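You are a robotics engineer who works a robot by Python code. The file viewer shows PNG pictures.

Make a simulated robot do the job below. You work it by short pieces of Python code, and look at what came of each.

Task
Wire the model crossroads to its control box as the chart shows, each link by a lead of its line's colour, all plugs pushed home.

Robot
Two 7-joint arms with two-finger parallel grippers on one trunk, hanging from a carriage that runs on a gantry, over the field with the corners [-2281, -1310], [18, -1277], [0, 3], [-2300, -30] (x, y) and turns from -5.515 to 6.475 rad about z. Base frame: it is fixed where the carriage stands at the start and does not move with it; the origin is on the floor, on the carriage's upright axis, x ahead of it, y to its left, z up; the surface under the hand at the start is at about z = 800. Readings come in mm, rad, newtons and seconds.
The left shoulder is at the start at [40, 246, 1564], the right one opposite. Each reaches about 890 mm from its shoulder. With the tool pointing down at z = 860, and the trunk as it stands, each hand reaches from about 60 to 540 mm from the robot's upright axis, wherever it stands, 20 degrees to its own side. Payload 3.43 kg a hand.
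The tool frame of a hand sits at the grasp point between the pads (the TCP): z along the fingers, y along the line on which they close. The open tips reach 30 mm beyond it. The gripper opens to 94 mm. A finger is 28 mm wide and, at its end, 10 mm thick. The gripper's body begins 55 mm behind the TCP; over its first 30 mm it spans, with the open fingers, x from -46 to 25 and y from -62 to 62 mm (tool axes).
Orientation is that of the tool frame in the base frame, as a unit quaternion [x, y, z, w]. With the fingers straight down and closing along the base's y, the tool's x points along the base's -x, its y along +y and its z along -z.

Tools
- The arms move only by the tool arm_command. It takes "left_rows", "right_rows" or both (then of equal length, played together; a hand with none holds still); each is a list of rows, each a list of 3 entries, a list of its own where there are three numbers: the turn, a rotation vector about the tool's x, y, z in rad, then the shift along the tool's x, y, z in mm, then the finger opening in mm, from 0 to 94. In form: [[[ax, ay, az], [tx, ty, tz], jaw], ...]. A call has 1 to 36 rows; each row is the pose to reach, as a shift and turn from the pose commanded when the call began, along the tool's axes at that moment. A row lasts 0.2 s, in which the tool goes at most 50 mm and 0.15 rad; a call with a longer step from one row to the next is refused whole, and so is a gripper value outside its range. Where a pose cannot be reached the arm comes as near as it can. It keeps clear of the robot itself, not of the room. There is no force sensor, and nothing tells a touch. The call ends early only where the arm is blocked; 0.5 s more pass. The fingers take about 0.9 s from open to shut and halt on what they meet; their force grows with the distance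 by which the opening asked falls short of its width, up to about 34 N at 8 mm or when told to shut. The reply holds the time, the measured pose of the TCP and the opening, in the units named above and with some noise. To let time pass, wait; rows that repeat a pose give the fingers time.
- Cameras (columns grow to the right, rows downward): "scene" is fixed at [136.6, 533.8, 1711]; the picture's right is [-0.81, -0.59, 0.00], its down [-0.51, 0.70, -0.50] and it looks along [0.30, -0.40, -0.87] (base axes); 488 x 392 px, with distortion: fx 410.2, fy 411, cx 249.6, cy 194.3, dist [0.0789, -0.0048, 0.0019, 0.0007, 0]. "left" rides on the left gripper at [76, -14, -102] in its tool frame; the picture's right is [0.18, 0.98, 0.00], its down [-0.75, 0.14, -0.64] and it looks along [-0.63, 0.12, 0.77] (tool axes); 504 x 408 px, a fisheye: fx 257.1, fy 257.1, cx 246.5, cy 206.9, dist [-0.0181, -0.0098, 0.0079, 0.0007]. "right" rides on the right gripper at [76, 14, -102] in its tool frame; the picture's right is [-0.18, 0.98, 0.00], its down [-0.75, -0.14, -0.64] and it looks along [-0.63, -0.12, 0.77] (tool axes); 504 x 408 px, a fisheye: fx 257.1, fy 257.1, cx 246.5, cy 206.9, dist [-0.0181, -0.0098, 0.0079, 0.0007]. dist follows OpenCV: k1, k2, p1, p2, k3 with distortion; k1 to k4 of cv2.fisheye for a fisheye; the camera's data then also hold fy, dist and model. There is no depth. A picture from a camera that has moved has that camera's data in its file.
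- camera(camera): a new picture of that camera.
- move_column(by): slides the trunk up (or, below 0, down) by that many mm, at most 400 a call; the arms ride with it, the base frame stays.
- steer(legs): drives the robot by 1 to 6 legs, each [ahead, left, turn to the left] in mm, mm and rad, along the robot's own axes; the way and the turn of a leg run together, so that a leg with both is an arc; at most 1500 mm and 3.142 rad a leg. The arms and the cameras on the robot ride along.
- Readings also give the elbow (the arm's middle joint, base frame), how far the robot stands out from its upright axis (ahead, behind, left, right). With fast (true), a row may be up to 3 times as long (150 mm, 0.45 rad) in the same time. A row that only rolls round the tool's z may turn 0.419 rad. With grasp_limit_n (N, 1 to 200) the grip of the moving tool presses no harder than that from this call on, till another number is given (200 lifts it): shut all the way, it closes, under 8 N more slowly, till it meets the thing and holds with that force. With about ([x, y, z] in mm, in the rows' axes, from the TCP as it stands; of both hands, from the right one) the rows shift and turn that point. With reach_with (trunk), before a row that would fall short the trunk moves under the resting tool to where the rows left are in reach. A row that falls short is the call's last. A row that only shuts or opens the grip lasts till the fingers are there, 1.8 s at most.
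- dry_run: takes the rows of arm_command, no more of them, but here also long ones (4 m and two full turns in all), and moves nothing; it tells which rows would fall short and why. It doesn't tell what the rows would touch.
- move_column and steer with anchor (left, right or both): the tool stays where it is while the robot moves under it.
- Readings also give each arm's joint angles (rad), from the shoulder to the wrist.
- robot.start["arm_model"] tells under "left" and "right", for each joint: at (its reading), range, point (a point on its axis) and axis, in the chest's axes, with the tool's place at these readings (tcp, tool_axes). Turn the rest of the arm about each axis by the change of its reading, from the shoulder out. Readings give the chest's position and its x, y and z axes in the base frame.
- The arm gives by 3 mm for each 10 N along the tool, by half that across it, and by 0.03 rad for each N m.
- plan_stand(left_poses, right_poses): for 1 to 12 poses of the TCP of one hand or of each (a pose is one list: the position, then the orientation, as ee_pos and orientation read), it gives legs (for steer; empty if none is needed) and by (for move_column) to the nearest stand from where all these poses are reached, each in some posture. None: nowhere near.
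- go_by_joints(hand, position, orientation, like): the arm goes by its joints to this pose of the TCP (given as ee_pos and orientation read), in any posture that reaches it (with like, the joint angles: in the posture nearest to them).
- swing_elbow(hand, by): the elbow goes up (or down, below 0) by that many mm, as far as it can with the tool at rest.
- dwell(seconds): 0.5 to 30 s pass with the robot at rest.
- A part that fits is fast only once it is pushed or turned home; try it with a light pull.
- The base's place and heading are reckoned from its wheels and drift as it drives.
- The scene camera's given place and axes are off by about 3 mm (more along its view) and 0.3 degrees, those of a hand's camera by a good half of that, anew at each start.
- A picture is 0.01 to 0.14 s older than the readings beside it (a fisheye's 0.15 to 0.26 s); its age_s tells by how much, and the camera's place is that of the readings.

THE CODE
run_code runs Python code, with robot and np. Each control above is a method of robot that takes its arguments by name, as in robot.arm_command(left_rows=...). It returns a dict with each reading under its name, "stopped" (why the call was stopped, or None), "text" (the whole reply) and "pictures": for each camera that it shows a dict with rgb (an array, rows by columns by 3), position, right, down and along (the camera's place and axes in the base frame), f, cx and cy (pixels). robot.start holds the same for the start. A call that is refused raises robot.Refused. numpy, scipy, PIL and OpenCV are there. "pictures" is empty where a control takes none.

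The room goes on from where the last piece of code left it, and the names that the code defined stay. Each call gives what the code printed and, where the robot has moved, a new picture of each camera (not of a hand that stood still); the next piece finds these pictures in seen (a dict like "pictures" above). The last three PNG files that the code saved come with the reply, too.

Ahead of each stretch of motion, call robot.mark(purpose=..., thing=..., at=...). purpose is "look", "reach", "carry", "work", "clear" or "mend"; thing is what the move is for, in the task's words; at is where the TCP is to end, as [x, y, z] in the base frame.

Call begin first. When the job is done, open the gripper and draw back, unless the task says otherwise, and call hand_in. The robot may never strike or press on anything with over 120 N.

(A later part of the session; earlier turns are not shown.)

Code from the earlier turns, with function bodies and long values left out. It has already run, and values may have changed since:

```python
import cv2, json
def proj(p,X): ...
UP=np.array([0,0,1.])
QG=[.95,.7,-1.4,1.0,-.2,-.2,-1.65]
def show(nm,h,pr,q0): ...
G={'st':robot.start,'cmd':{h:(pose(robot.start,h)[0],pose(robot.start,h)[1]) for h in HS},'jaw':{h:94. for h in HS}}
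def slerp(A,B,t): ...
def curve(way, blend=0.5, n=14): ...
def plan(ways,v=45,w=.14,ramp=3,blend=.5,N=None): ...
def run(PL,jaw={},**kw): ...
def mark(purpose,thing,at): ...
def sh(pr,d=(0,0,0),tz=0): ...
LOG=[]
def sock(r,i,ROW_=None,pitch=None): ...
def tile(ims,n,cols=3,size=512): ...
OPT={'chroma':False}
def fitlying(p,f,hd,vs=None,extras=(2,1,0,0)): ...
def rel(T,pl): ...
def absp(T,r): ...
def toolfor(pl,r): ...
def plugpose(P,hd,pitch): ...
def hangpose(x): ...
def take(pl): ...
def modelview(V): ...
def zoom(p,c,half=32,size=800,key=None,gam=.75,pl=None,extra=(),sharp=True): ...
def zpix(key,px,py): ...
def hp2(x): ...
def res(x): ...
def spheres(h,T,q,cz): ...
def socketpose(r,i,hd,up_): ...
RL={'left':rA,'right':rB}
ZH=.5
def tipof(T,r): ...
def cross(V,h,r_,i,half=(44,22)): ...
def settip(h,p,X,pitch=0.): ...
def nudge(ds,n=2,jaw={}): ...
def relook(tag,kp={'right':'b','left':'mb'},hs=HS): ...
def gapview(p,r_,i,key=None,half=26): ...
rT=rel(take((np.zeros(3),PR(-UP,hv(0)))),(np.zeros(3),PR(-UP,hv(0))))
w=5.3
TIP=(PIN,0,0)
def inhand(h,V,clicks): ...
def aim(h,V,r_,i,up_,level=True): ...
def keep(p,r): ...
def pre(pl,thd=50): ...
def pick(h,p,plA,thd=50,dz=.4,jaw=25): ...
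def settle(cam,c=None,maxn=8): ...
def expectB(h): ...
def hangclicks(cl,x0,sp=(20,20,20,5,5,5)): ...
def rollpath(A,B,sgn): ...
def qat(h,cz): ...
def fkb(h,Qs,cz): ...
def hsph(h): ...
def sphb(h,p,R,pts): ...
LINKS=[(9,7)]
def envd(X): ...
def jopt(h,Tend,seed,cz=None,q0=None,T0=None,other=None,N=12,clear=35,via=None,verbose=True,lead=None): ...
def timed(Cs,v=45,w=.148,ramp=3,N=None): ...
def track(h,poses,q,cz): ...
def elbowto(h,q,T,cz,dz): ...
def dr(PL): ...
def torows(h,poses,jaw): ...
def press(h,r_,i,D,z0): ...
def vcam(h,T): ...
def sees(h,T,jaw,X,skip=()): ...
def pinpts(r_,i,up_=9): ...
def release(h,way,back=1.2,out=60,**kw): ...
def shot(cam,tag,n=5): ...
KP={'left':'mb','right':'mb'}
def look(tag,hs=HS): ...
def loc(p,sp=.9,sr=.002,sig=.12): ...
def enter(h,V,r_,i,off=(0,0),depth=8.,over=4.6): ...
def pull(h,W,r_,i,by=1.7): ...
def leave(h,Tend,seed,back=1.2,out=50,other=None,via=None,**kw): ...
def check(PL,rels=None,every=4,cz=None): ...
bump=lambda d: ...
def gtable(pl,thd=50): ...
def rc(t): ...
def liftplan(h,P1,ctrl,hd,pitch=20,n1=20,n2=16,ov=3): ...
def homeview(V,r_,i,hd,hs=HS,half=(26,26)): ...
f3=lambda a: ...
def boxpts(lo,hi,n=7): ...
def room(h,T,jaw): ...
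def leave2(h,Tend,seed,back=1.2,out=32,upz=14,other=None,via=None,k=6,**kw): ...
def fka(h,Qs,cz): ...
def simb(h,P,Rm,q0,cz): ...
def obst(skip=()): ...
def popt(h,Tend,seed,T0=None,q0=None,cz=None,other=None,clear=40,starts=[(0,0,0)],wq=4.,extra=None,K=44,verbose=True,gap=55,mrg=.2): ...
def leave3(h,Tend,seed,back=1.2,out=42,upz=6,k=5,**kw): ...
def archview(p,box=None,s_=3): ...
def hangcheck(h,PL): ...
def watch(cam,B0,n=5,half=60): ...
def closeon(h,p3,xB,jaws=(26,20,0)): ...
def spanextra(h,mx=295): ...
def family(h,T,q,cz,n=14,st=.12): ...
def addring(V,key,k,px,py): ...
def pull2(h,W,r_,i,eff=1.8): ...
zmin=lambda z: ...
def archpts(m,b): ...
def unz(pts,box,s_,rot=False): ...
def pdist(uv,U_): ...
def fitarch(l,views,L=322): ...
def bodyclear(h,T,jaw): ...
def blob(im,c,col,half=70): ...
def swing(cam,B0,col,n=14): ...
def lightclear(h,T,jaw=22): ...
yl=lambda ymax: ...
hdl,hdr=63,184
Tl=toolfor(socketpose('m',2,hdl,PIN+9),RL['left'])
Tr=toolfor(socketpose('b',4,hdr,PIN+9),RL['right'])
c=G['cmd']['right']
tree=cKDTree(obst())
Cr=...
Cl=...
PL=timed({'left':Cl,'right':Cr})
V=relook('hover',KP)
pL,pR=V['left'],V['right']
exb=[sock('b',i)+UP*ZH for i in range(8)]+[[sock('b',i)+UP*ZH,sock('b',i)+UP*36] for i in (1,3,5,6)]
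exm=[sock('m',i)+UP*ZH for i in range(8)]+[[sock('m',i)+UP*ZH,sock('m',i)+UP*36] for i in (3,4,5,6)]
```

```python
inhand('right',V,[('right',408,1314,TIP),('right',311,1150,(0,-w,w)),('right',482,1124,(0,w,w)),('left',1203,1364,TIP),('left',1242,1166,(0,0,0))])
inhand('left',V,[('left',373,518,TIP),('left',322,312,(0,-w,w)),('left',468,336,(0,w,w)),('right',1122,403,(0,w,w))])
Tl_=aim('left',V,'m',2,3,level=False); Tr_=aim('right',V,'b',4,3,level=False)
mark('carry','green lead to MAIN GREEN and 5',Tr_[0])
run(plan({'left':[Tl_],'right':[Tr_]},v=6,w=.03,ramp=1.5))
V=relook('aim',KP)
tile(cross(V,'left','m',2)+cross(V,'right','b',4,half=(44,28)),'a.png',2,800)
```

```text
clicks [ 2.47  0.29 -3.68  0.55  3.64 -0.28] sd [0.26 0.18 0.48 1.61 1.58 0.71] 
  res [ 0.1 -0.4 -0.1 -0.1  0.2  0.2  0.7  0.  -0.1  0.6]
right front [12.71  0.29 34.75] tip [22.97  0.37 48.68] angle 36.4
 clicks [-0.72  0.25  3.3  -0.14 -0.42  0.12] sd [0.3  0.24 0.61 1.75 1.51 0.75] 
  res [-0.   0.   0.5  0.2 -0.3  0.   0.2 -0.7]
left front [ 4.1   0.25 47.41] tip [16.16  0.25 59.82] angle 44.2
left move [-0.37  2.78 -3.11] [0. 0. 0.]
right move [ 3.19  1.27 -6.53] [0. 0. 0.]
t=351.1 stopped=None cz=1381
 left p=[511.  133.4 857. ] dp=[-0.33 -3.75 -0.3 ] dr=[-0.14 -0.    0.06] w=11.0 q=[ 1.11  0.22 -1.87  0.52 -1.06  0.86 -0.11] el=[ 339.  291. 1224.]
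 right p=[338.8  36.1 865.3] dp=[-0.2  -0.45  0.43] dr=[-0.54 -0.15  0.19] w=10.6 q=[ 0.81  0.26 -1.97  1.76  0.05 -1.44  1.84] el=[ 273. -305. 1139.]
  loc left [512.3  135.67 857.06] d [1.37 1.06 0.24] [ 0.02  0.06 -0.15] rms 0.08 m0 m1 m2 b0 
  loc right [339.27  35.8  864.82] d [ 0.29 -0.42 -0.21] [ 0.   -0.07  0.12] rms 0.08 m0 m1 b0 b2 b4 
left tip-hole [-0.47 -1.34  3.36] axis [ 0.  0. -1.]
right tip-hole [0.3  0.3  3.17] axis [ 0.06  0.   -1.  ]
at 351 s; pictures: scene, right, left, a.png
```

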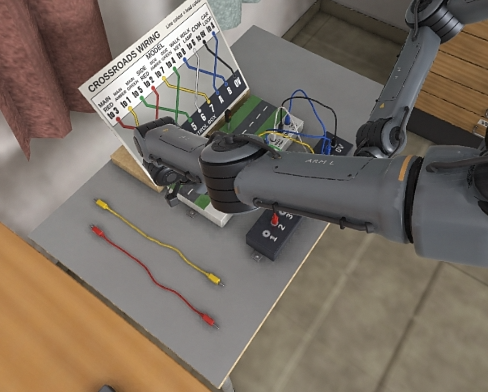

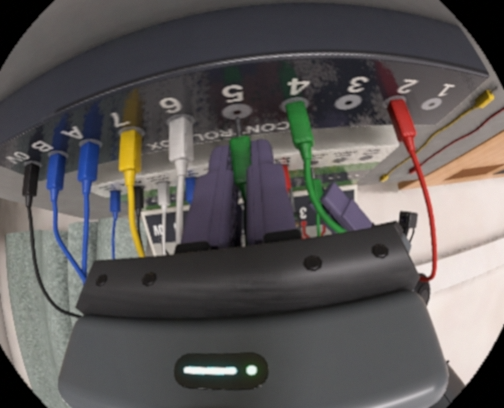

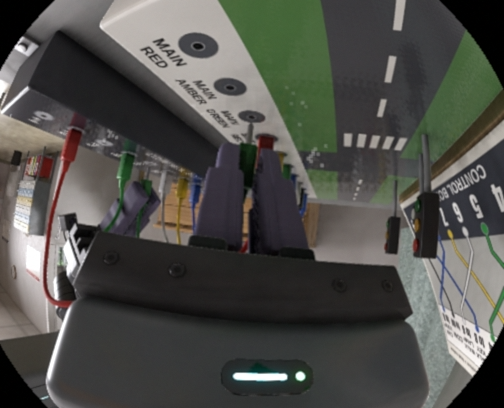

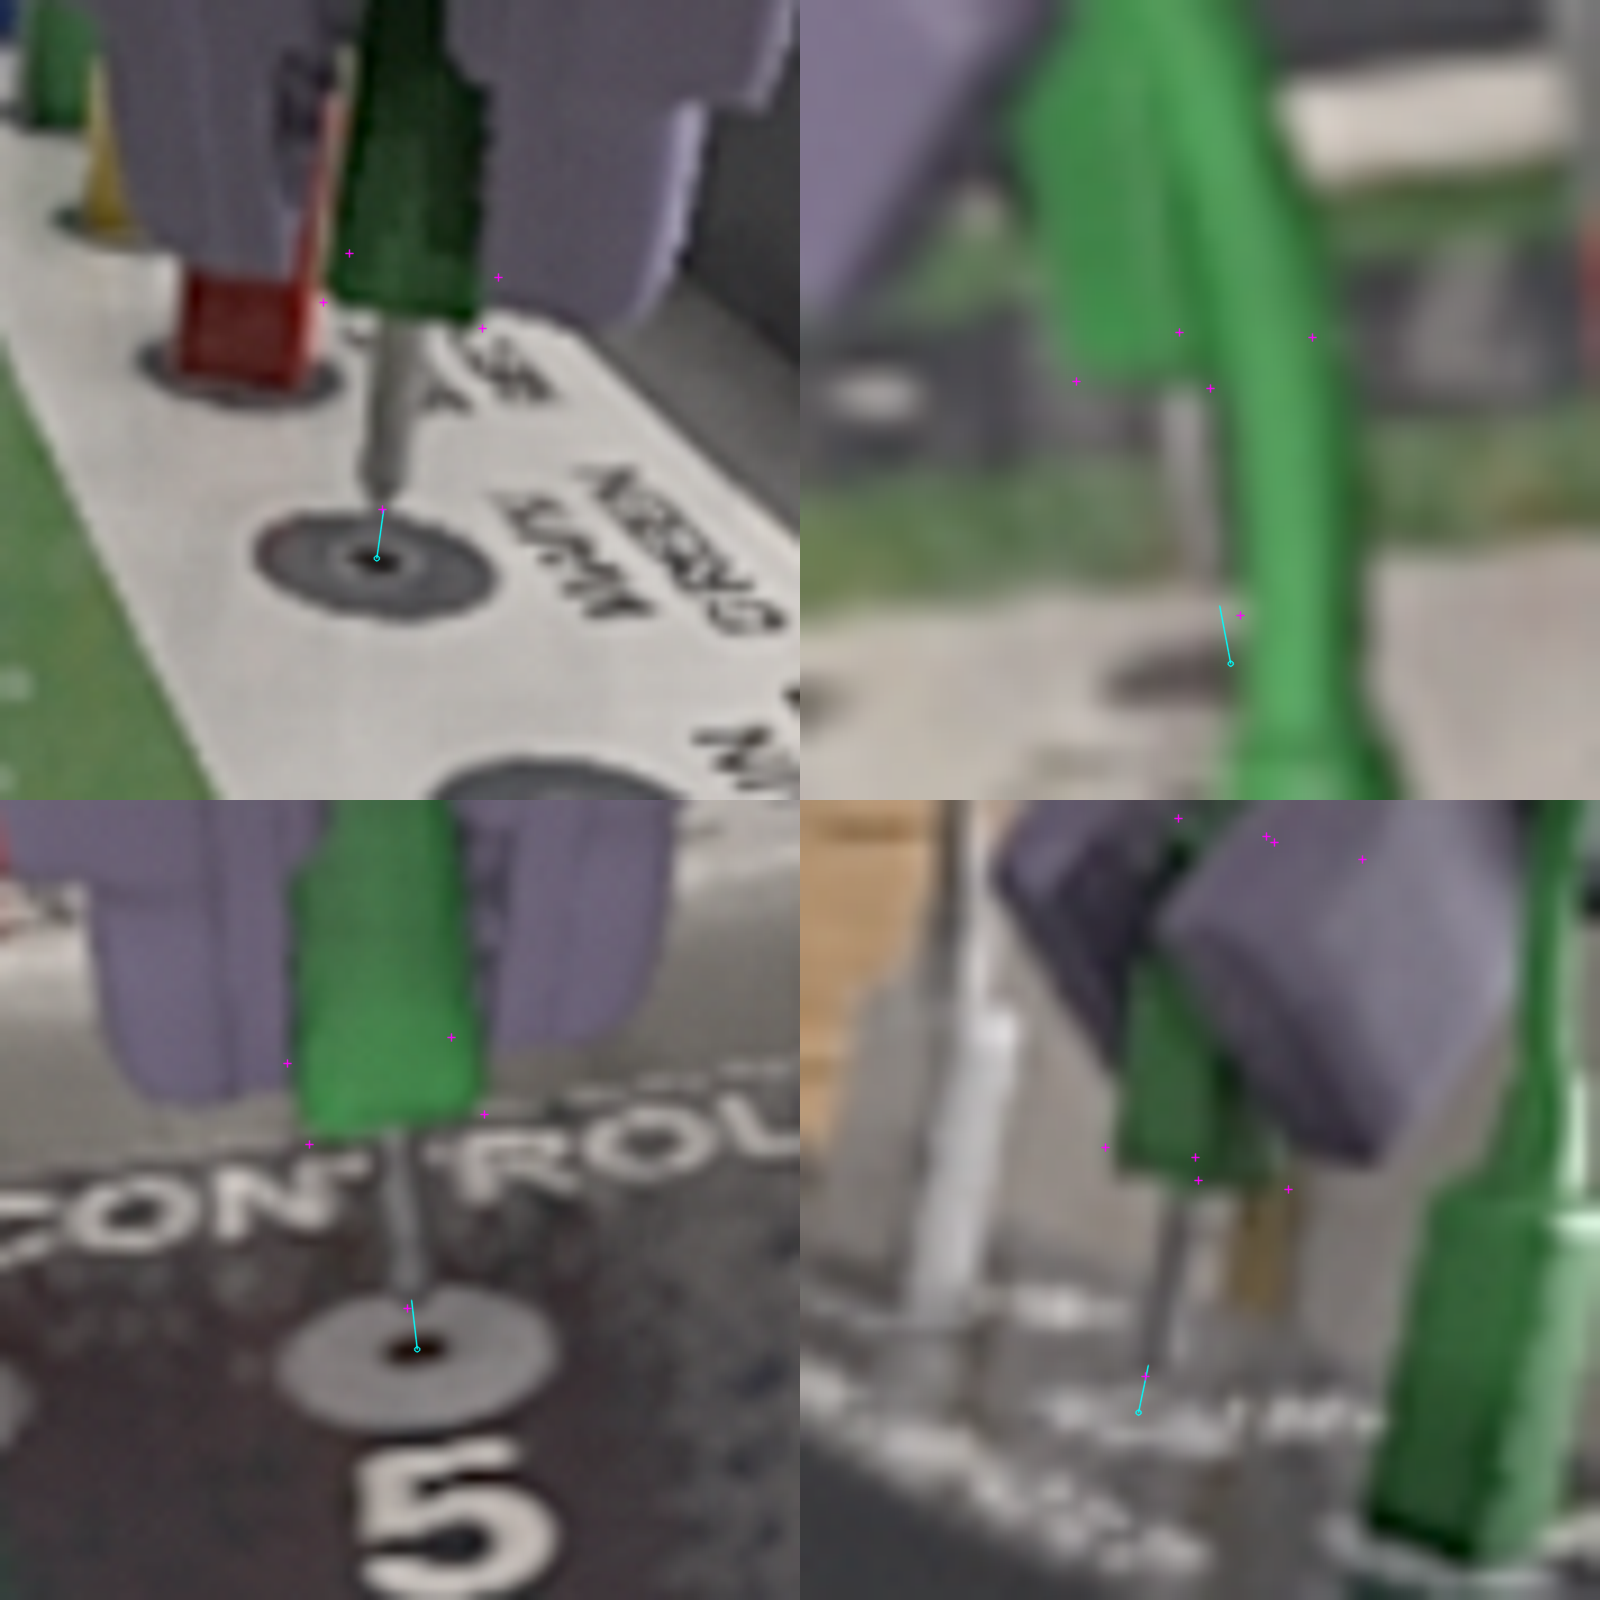

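```python
inhand('right',V,[('right',407,1306,TIP),('right',309,1140,(0,-w,w)),('right',483,1114,(0,w,w)),('left',1148,1376,TIP),('left',1179,1200,(3,0,0)),('left',1163,1290,(10.5,0,0))])
inhand('left',V,[('left',381,506,TIP),('left',330,303,(0,-w,w)),('left',476,325,(0,w,w)),('right',1210,603,TIP),('right',1184,400,(2.5,0,0))])
tile(cross(V,'left','m',2)+cross(V,'right','b',4,half=(44,28)),'a.png',2,700)
```

```text
clicks [-0.1  -0.09 -0.03  0.72  0.36 -0.23] sd [0.23 0.2  0.4  1.67 1.14 0.7 ] 
  res [-0.   0.  -0.3  0.1  0.2  0.1  0.3  0.1 -0.5 -0.2 -0.1 -0.2]
right front [12.61  0.2  34.72] tip [22.78  0.35 48.71] angle 36.0
 clicks [ 0.6  -0.07 -1.39 -0.27  0.1   0.06] sd [0.29 0.25 0.51 1.81 1.92 0.78] 
  res [-0.1 -0.4  0.6  0.3 -0.5 -0.1 -0.6 -0.1  0.1  0.7]
left front [ 4.7   0.18 46.02] tip [16.73  0.16 58.44] angle 44.1
left tip-hole [ 0.07 -0.08  3.95] axis [-0.  0. -1.]
right tip-hole [0.46 0.29 3.26] axis [ 0.07  0.   -1.  ]
at 351 s; pictures: a.png
```

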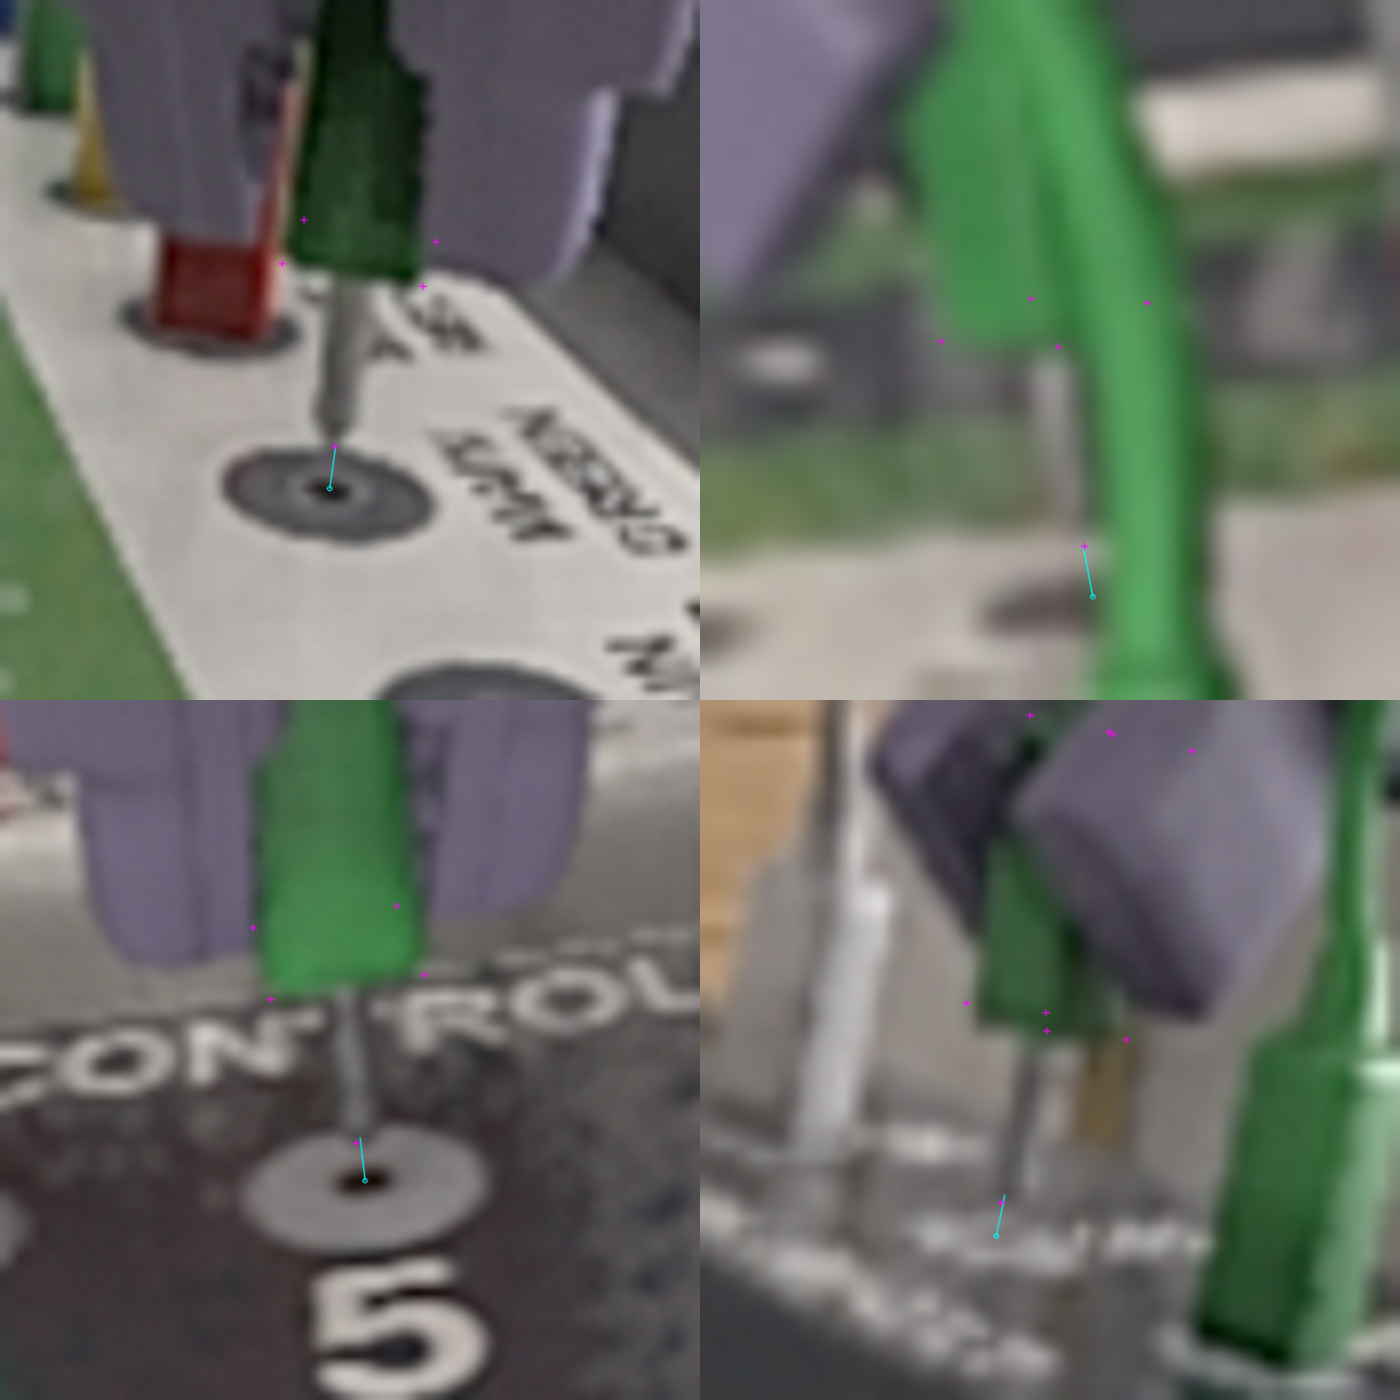

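```python
mark('work','green plug into MAIN GREEN',G['cmd']['left'][0]-UP*21)
W=enter('left',V,'m',2,(0.1,0.3),over=6.0)
if W: tile(homeview(W,'m',2,hdl),'a.png',2,700)
```

```text
t=352.2 stopped=None cz=1381
 left p=[512.8 134.5 846.3] dp=[ 1.64 -2.43  0.95] dr=[-0.22  0.12  0.1 ] w=11.0 q=[ 1.1   0.17 -1.96  0.45 -0.99  0.95 -0.08] el=[ 334.  277. 1219.]
 right p=[339.1  36.1 865.4] dp=[ 0.1  -0.45  0.53] dr=[-0.54 -0.15  0.19] w=10.6 q=[ 0.81  0.26 -1.97  1.76  0.05 -1.44  1.84] el=[ 273. -305. 1139.]
lag after entering 1.3
t=353.4 stopped=None cz=1381
 left p=[513.6 135.3 835.9] dp=[ 2.44 -1.63  5.75] dr=[-1.13  0.54 -0.07] w=11.0 q=[ 1.08  0.13 -2.08  0.38 -0.88  1.07  0.  ] el=[ 330.  260. 1207.]
 right p=[339.9  36.1 864.4] dp=[ 0.9  -0.45 -0.47] dr=[-0.44 -0.04  0.23] w=10.6 q=[ 0.81  0.26 -1.97  1.76  0.05 -1.44  1.84] el=[ 275. -305. 1145.]
  loc left [513.05 136.52 835.85] d [0.32 0.14 0.08] [ 0.06 -0.    0.07] rms 0.08 m0 m1 
  loc right [339.73  36.42 865.03] d [-0.13  0.15  0.67] [ 0.07  0.   -0.02] rms 0.02 b0 b2 b4 
pressed: tip [  0.22  -0.12 -16.69] give 6.0
at 353 s; pictures: scene, left, a.png
```

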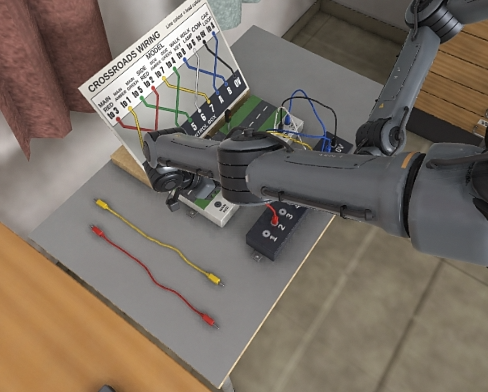

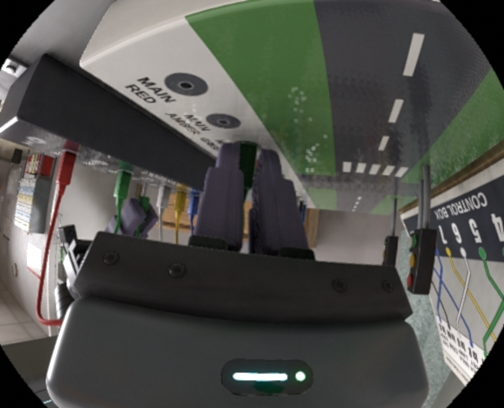

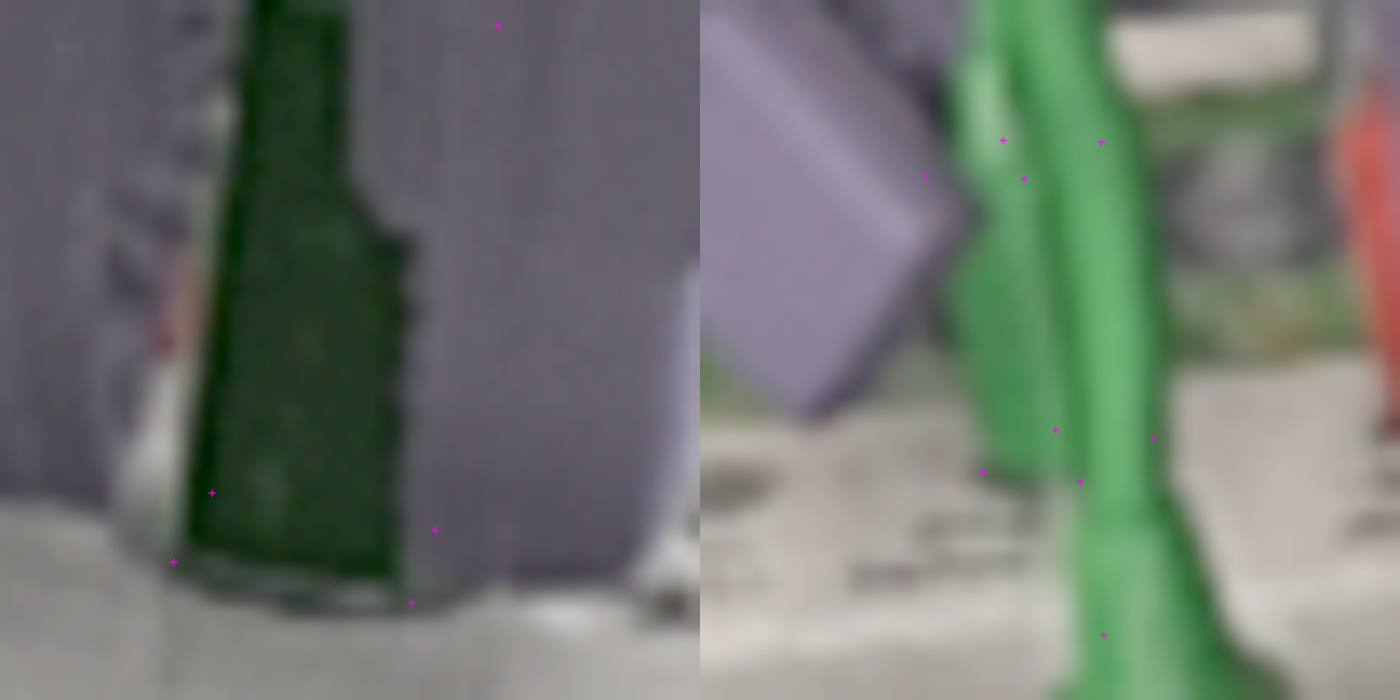

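```python
ims=[]
for q_ in [q_ for q_ in LOG if q_['cam']=='left' and q_['tag']=='press']:
    T=q_['T']; 
    if T[0][2]>845 or q_['w']>15: continue
    x_=T[1][:,0]; hd_=np.degrees(np.arctan2(x_[1],x_[0])); f_=T[0]+T[1]@np.array([6,0,44.])
    k=min([(r,i) for r in 'mb' for i in range(10)],key=lambda k:np.linalg.norm((sock(*k)-f_)[:2]))
    if abs(f_[2]-sock(*k)[2])>6: continue
    pl=socketpose(*k,hd_,ZH); im=zoom(q_,proj(q_,pl[0]+UP*3)[0],20,pl=pl,gam=.6).copy(); cv2.putText(im,'%s%d'%k,(10,50),0,1.6,(255,255,0),3); ims.append(im)
print(len(ims)); tile(ims[-12:],'a.png',4,400)
```

```text
8
at 353 s; pictures: a.png
```

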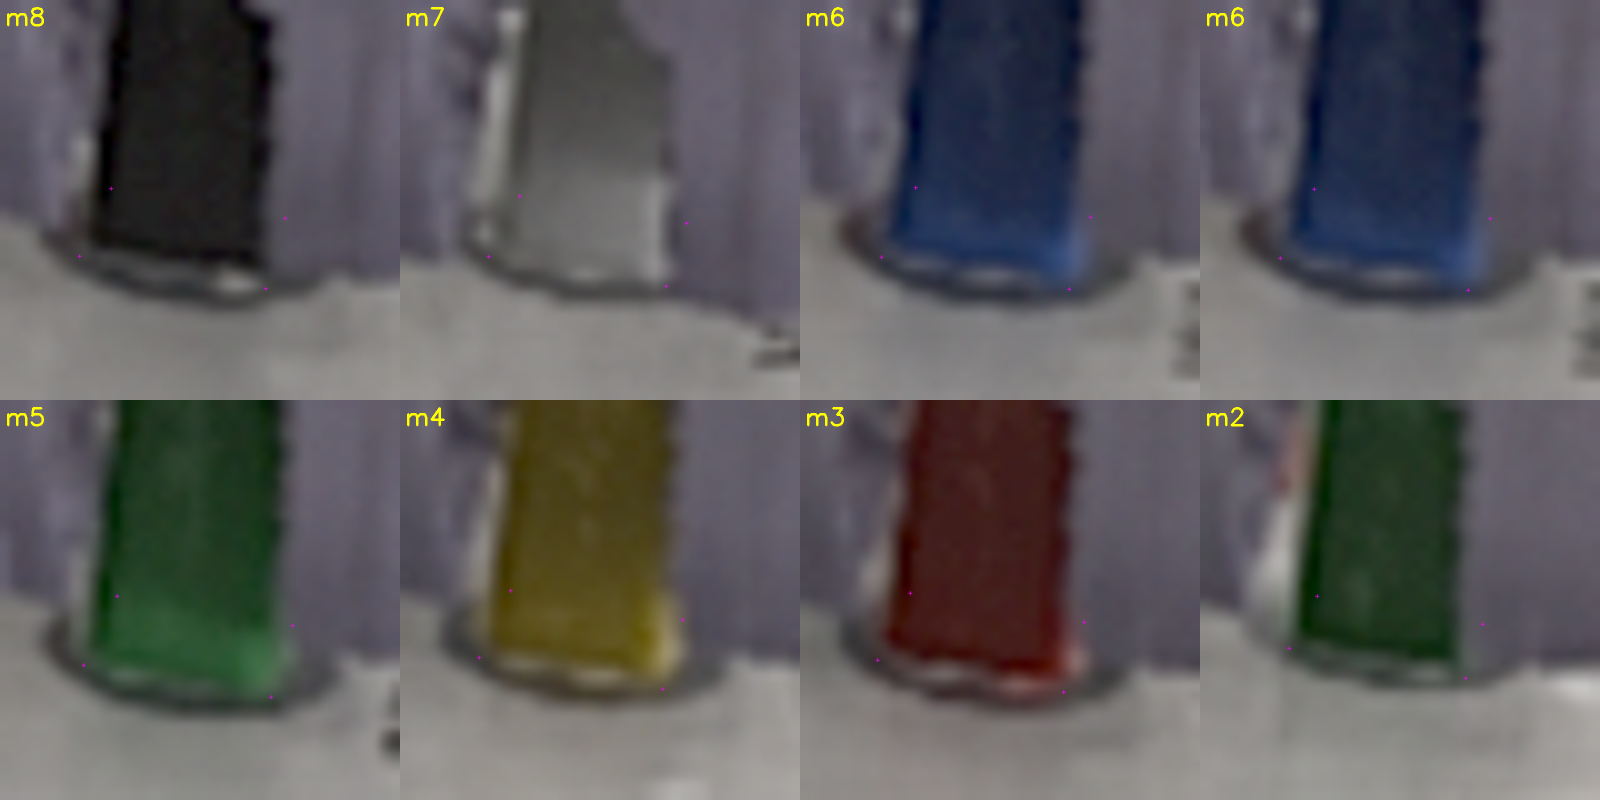

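```python
mark('work','light pull on green plug in MAIN GREEN',G['cmd']['left'][0]+UP*7.8)
U=pull(h='left',W=W,r_='m',i=2,by=1.9); print(tipof(U['left']['T'],RL['left'])-sock('m',2)-UP*ZH)
```

```text
t=354.1 stopped=None cz=1380
 left p=[511.3 134.3 836.9] dp=[ 0.14 -2.63 -1.19] dr=[-0.26 -0.02  0.16] w=11.0 q=[ 1.09  0.15 -2.02  0.41 -0.93  1.   -0.04] el=[ 335.  272. 1212.]
 right p=[340.2  36.2 866.8] dp=[ 1.2  -0.35  1.93] dr=[-0.54 -0.15  0.19] w=10.6 q=[ 0.81  0.26 -1.96  1.76  0.05 -1.44  1.84] el=[ 274. -305. 1141.]
  loc left [512.91 136.16 836.14] d [ 1.4   1.   -0.36] [-0.09 -0.02 -0.05] rms 0.11 m0 m1 
  loc right [339.67  36.26 865.06] d [-0.38  0.18 -1.29] [ 0.04  0.01 -0.03] rms 0.03 b0 b2 b4 
rose by [-0.15 -0.36  0.29] reading 1.0
[  0.67   0.22 -16.88]
at 354 s; pictures: scene, a.png
```

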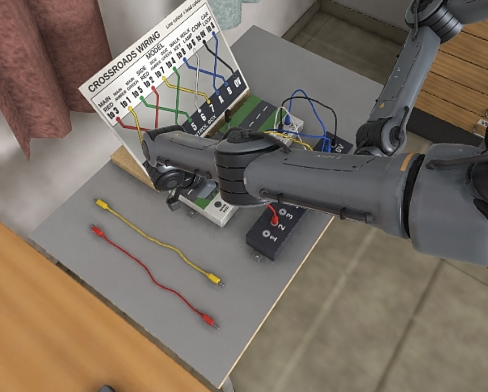

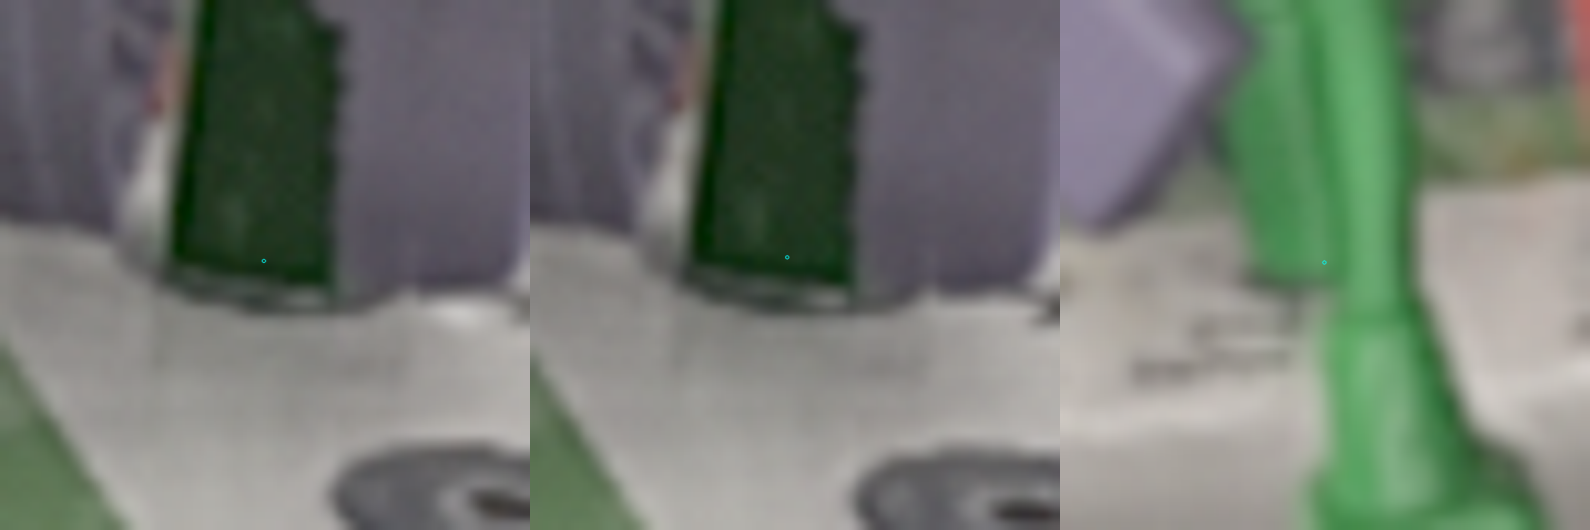

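```python
print(tipof(U['right']['T'],RL['right'])-sock('b',4)-UP*ZH)
mark('work','green plug into socket 5',G['cmd']['right'][0]-UP*21)
W=enter('right',U,'b',4,(-0.25,0),over=6.0)
if W: tile(homeview(W,'b',4,hdr,hs=('right','left')),'a.png',2,700)
```

```text
[0.85 0.77 3.51]
t=355.1 stopped=None cz=1381
 left p=[511.3 134.3 836.9] dp=[ 0.14 -2.63 -1.19] dr=[-0.26 -0.02  0.16] w=11.0 q=[ 1.09  0.15 -2.03  0.4  -0.93  1.   -0.04] el=[ 335.  272. 1212.]
 right p=[340.4  36.  855. ] dp=[2.   0.22 1.64] dr=[-0.29 -0.29  0.16] w=10.6 q=[ 0.82  0.24 -2.    1.73  0.07 -1.42  1.85] el=[ 275. -302. 1142.]
lag after entering 0.8
t=356.2 stopped=None cz=1381
 left p=[511.3 134.3 837. ] dp=[ 0.14 -2.63 -1.09] dr=[-0.26 -0.02  0.16] w=11.0 q=[ 1.09  0.15 -2.03  0.4  -0.93  1.   -0.03] el=[ 335.  272. 1212.]
 right p=[338.4  35.5 844.1] dp=[ 0.   -0.28  5.94] dr=[-0.39 -0.4   0.12] w=10.6 q=[ 0.81  0.23 -2.02  1.7   0.09 -1.41  1.86] el=[ 277. -295. 1139.]
  loc left [512.77 135.86 836.33] d [ 1.26  0.73 -0.24] [-0.03 -0.01 -0.  ] rms 0.05 m0 m1 
  loc right [338.91  35.57 846.27] d [-0.    0.15  2.12] [-0.01 -0.01  0.06] rms 0.07 b0 b2 
pressed: tip [  0.37   0.24 -15.21] give 5.1
at 356 s; pictures: scene, right, a.png
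```

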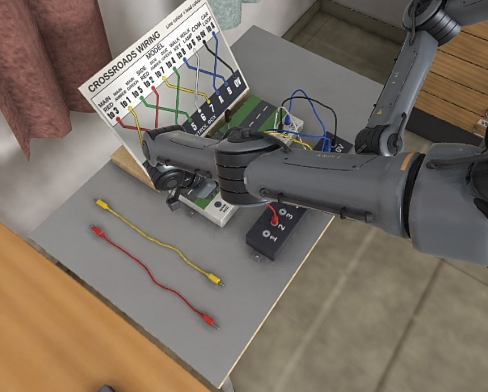

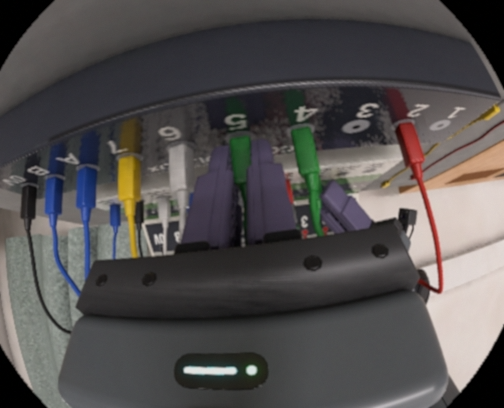

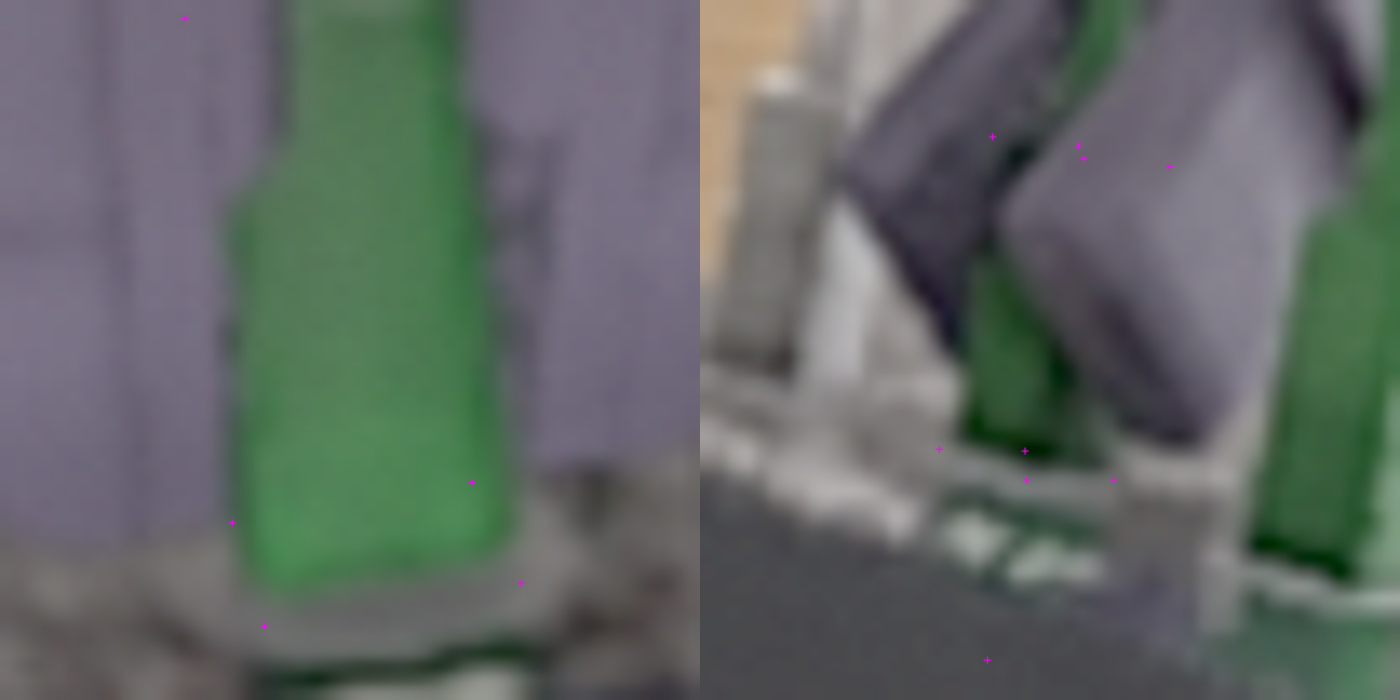

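```python
W0=W; W=press('right','b',4,2.5,G['z0'])
tile(homeview(W0,'b',4,hdr,hs=('right','left'))+homeview(W,'b',4,hdr,hs=('right','left')),'a.png',2,600)
```

```text
t=357.3 stopped=None cz=1381
 left p=[511.4 134.2 837. ] dp=[ 0.24 -2.73 -1.09] dr=[-0.2   0.21 -0.11] w=11.0 q=[ 1.09  0.14 -2.03  0.4  -0.93  1.01 -0.03] el=[ 334.  265. 1212.]
 right p=[338.2  35.5 844. ] dp=[-0.2  -0.28  8.34] dr=[-0.34 -0.65  0.02] w=10.6 q=[ 0.82  0.23 -2.03  1.7   0.09 -1.41  1.87] el=[ 278. -293. 1140.]
  loc left [512.77 135.67 836.27] d [ 0.67  0.92 -0.14] [-0.02 -0.01  0.01] rms 0.04 m0 m1 
  loc right [339.03  35.73 844.81] d [0.3  0.15 0.52] [-0.1  -0.01  0.04] rms 0.08 b0 b2 
pressed: tip [  0.77   0.35 -16.59] give 7.6
at 357 s; pictures: scene, a.png
```

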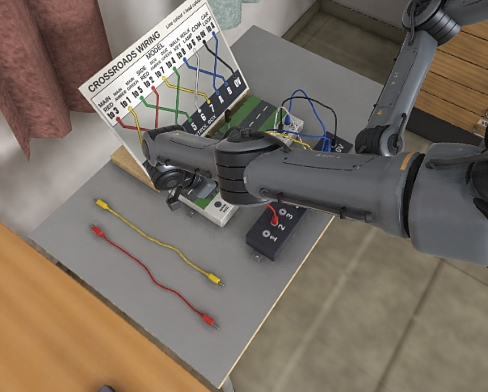

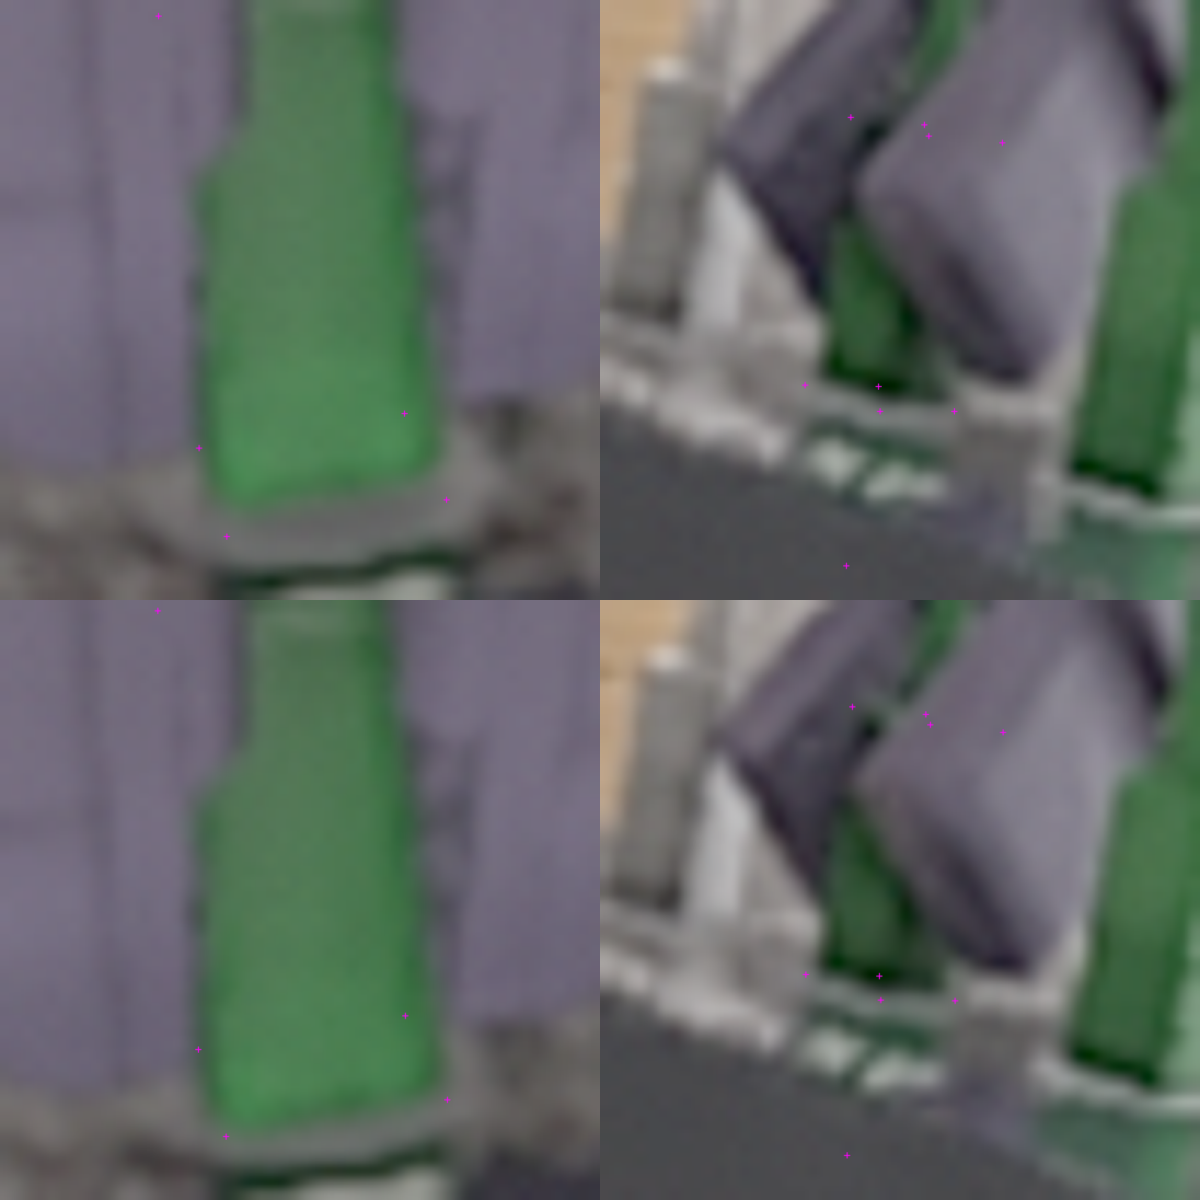

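```python
mark('work','light pull on green plug in socket 5',G['cmd']['right'][0]+UP*10.6)
W['give']=8.8; U=pull('right',W,'b',4,by=1.8); print(tipof(U['right']['T'],RL['right'])-sock('b',4)-UP*ZH, U['right']['T'][0]-G['cmd']['right'][0])
```

```text
t=358.1 stopped=None cz=1380
 left p=[511.3 134.3 837. ] dp=[ 0.14 -2.63 -1.09] dr=[-0.17  0.03  0.12] w=11.0 q=[ 1.09  0.15 -2.03  0.41 -0.93  1.   -0.04] el=[ 334.  270. 1210.]
 right p=[338.5  35.3 844.2] dp=[ 0.1  -0.48 -2.06] dr=[-0.22 -0.18  0.31] w=10.6 q=[ 0.82  0.24 -2.02  1.71  0.09 -1.4   1.86] el=[ 276. -298. 1140.]
  loc left [512.78 135.79 836.27] d [ 0.77  0.93 -0.15] [-0.03 -0.01  0.01] rms 0.04 m0 m1 
  loc right [339.42  35.63 844.86] d [0.36 0.05 0.87] [-0.05 -0.01  0.03] rms 0.05 b0 b2 
rose by [ 0.39 -0.1   0.06] reading 0.2
[  0.84   0.38 -16.62] [ 1.03 -0.15 -1.4 ]
at 358 s; pictures: scene, a.png
```

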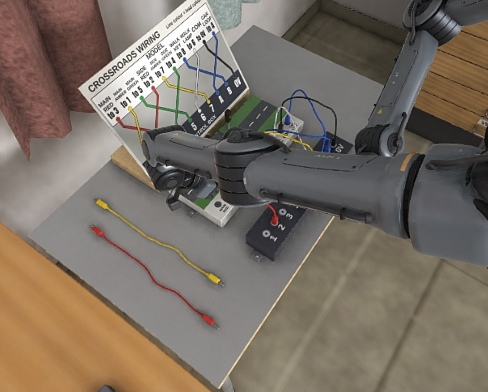

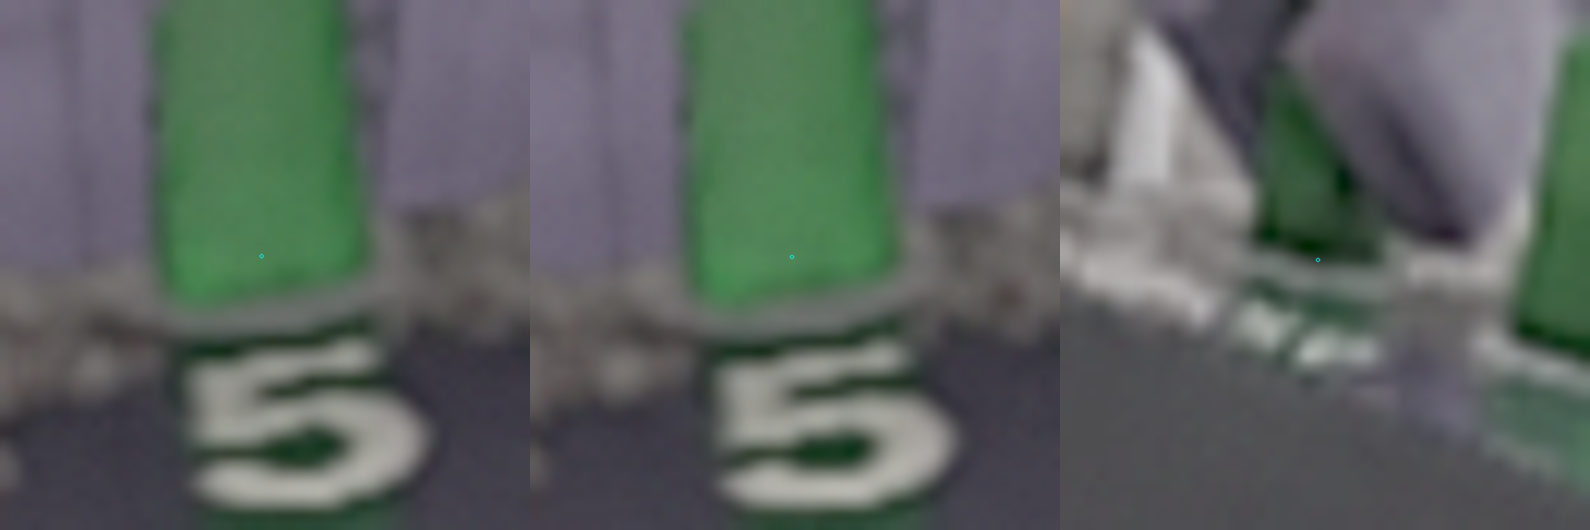

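```python
LINKS.append((2,4))
pq=[q_ for q_ in LOG if q_['cam']=='left' and q_['tag']=='pre'][-1]
OPT['col']='yellow'; xy_,plY=fitlying(pq,(770,348),1,extras=(3,2.5,1.5,.7,0))
OPT['col']='red'; xr_,plR=fitlying(pq,(722,408),0,extras=(3,2.5,1.5,.7,0))
tile([zoom(pq,proj(pq,plY[0])[0],30,pl=plY),zoom(pq,proj(pq,plR[0])[0],30,pl=plR)],'a.png',2,500)
for cz in (1381,1330,1300,1280,1260):
    print('cz',cz)
    for th_ in (50,): show('yellow grasp','left',gtable(plY,th_),QG); show('red grasp','left',gtable(plR,th_),QG)
    rA_=rel(gtable(plY),plY)
    show('hold','left',toolfor(plugpose((564,158,1336),-30,20),rA_),[1.59,1.24,-1.33,2.32,-.67,-.42,-1.19])
    show('take','right',take(hangpose([492,205,983,0,0,240])),[.53,-.1,-.75,1.46,-.89,-1.,.74])
    show('m1','left',toolfor(socketpose('m',1,65,0),rA_),[1.1,.3,-1.9,.6,-1,.9,0])
    show('b0','right',toolfor(socketpose('b',0,195,0),rT),[.5,.2,-1.85,1.65,.8,-1.3,.9])
    show('b2','right',toolfor(socketpose('b',2,185,0),rT),[.5,.2,-1.85,1.65,.8,-1.3,.9])
cz=G['st']['chest position'][2]
```

```text
fit [767.89 348.44   2.1 ] sd [0.07 0.05 0.16] res ['10.4'] last 0.1
 fit [718.99 407.83  -1.53] sd [0.07 0.05 0.17] res ['7.7'] last 0.0
cz 1381
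yellow grasp           left [ 0.84  0.34 -1.45  0.4  -0.   -0.09 -1.67] err 28.9 margin 0.37 [ 288.  329. 1163.] [732. 347. 791.]
red grasp              left [ 0.79  0.34 -1.37  0.21  0.01  0.16 -1.78] err 0.5 margin 0.17 [ 279.  332. 1154.] [683. 409. 791.]
hold                   left [ 1.46  1.23 -1.18  2.32 -0.71 -0.43 -1.21] err 0.0 margin 0.20 [ 180.  556. 1377.] [ 527.  179. 1348.]
take                   right [ 0.76  0.02 -1.04  1.44 -0.89 -0.79  1.07] err 0.0 margin 0.42 [ 285. -225. 1146.] [ 484.  190. 1019.]
m1                     left [ 1.1   0.3  -1.9   0.61 -0.96  0.8  -0.03] err 0.0 margin 0.51 [ 332.  320. 1223.] [510. 169. 835.]
b0                     right [ 0.39 -0.08 -1.68  1.3   0.76 -1.13  0.72] err 0.0 margin 0.32 [ 164. -187. 1069.] [334. 176. 845.]
b2                     right [ 0.48  0.04 -1.83  1.44  0.95 -1.29  0.83] err 0.0 margin 0.44 [ 191. -228. 1077.] [335. 107. 845.]
cz 1330
yellow grasp           left [ 0.89  0.39 -1.42  0.49 -0.07 -0.13 -1.68] err 0.0 margin 0.46 [ 295.  346. 1129.] [732. 347. 791.]
red grasp              left [ 0.81  0.65 -1.4   0.79 -0.04 -0.11 -1.72] err 0.0 margin 0.75 [ 252.  428. 1135.] [683. 409. 791.]
hold                   left [ 1.64  1.19 -1.18  2.28 -0.85 -0.35 -1.08] err 0.0 margin 0.23 [ 190.  551. 1352.] [ 527.  179. 1348.]
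take                   right [ 0.92  0.03 -1.1   1.5  -1.03 -0.74  1.33] err 0.0 margin 0.43 [ 318. -229. 1135.] [ 484.  190. 1019.]
m1                     left [ 1.17  0.46 -1.78  0.89 -1.03  0.66  0.02] err 0.0 margin 0.43 [ 330.  369. 1201.] [510. 169. 835.]
b0                     right [ 0.54 -0.05 -1.77  1.48  0.74 -1.33  0.82] err 0.0 margin 0.35 [ 207. -198. 1038.] [334. 176. 845.]
b2                     right [ 0.71  0.08 -1.93  1.65  0.64 -1.51  1.22] err 0.0 margin 0.48 [ 252. -244. 1064.] [335. 107. 845.]
cz 1300
yellow grasp           left [ 0.9   0.51 -1.4   0.72 -0.12 -0.25 -1.67] err 0.0 margin 0.69 [ 287.  385. 1112.] [732. 347. 791.]
red grasp              left [ 0.83  0.74 -1.38  0.94 -0.09 -0.18 -1.71] err 0.0 margin 0.91 [ 244.  452. 1121.] [683. 409. 791.]
hold                   left [ 1.74  1.17 -1.2   2.25 -0.91 -0.29 -1.03] err 0.0 margin 0.27 [ 195.  547. 1338.] [ 527.  179. 1348.]
take                   right [ 1.08  0.05 -1.2   1.53 -1.06 -0.64  1.52] err 0.0 margin 0.40 [ 345. -235. 1149.] [ 484.  190. 1019.]
m1                     left [ 1.22  0.52 -1.77  1.01 -1.04  0.63  0.09] err 0.0 margin 0.42 [ 328.  389. 1189.] [510. 169. 835.]
b0                     right [ 0.63 -0.04 -1.8   1.58  0.64 -1.43  0.94] err 0.0 margin 0.37 [ 232. -204. 1022.] [334. 176. 845.]
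b2                     right [ 0.75  0.1  -1.88  1.75  0.46 -1.58  1.36] err 0.0 margin 0.43 [ 265. -252. 1045.] [335. 107. 845.]
cz 1280
yellow grasp           left [ 0.92  0.57 -1.38  0.83 -0.15 -0.3  -1.67] err 0.0 margin 0.79 [ 283.  403. 1101.] [732. 347. 791.]
red grasp              left [ 0.84  0.79 -1.37  1.03 -0.12 -0.22 -1.7 ] err 0.0 margin 0.99 [ 239.  464. 1111.] [683. 409. 791.]
hold                   left [ 1.81  1.15 -1.21  2.22 -0.95 -0.26 -1.  ] err 0.0 margin 0.29 [ 198.  544. 1330.] [ 527.  179. 1348.]
take                   right [ 1.19  0.07 -1.28  1.56 -1.06 -0.57  1.64] err 0.0 margin 0.40 [ 359. -239. 1163.] [ 484.  190. 1019.]
m1                     left [ 1.26  0.56 -1.77  1.09 -1.05  0.63  0.13] err 0.0 margin 0.42 [ 327.  400. 1182.] [510. 169. 835.]
b0                     right [ 0.67 -0.03 -1.79  1.64  0.56 -1.49  1.02] err 0.0 margin 0.38 [ 244. -207. 1011.] [334. 176. 845.]
b2                     right [ 0.76  0.12 -1.84  1.8   0.36 -1.62  1.41] err 0.0 margin 0.38 [ 269. -256. 1029.] [335. 107. 845.]
cz 1260
yellow grasp           left [ 0.93  0.62 -1.37  0.92 -0.18 -0.34 -1.66] err 0.0 margin 0.88 [ 280.  417. 1090.] [732. 347. 791.]
red grasp              left [ 0.86  0.83 -1.35  1.1  -0.16 -0.26 -1.7 ] err 0.0 margin 1.06 [ 235.  475. 1101.] [683. 409. 791.]
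hold                   left [ 1.88  1.13 -1.23  2.19 -0.98 -0.22 -0.98] err 0.0 margin 0.32 [ 200.  540. 1322.] [ 527.  179. 1348.]
take                   right [ 1.3   0.07 -1.35  1.58 -1.05 -0.49  1.74] err 0.0 margin 0.41 [ 369. -241. 1175.] [ 484.  190. 1019.]
m1                     left [ 1.3   0.59 -1.77  1.15 -1.05  0.63  0.17] err 0.0 margin 0.42 [ 326.  409. 1174.] [510. 169. 835.]
b0                     right [ 0.7  -0.02 -1.76  1.69  0.48 -1.54  1.07] err 0.0 margin 0.38 [ 252. -209.  997.] [334. 176. 845.]
b2                     right [ 0.76  0.13 -1.79  1.85  0.29 -1.67  1.43] err 0.0 margin 0.34 [ 270. -258. 1010.] [335. 107. 845.]
at 358 s; pictures: a.png
```

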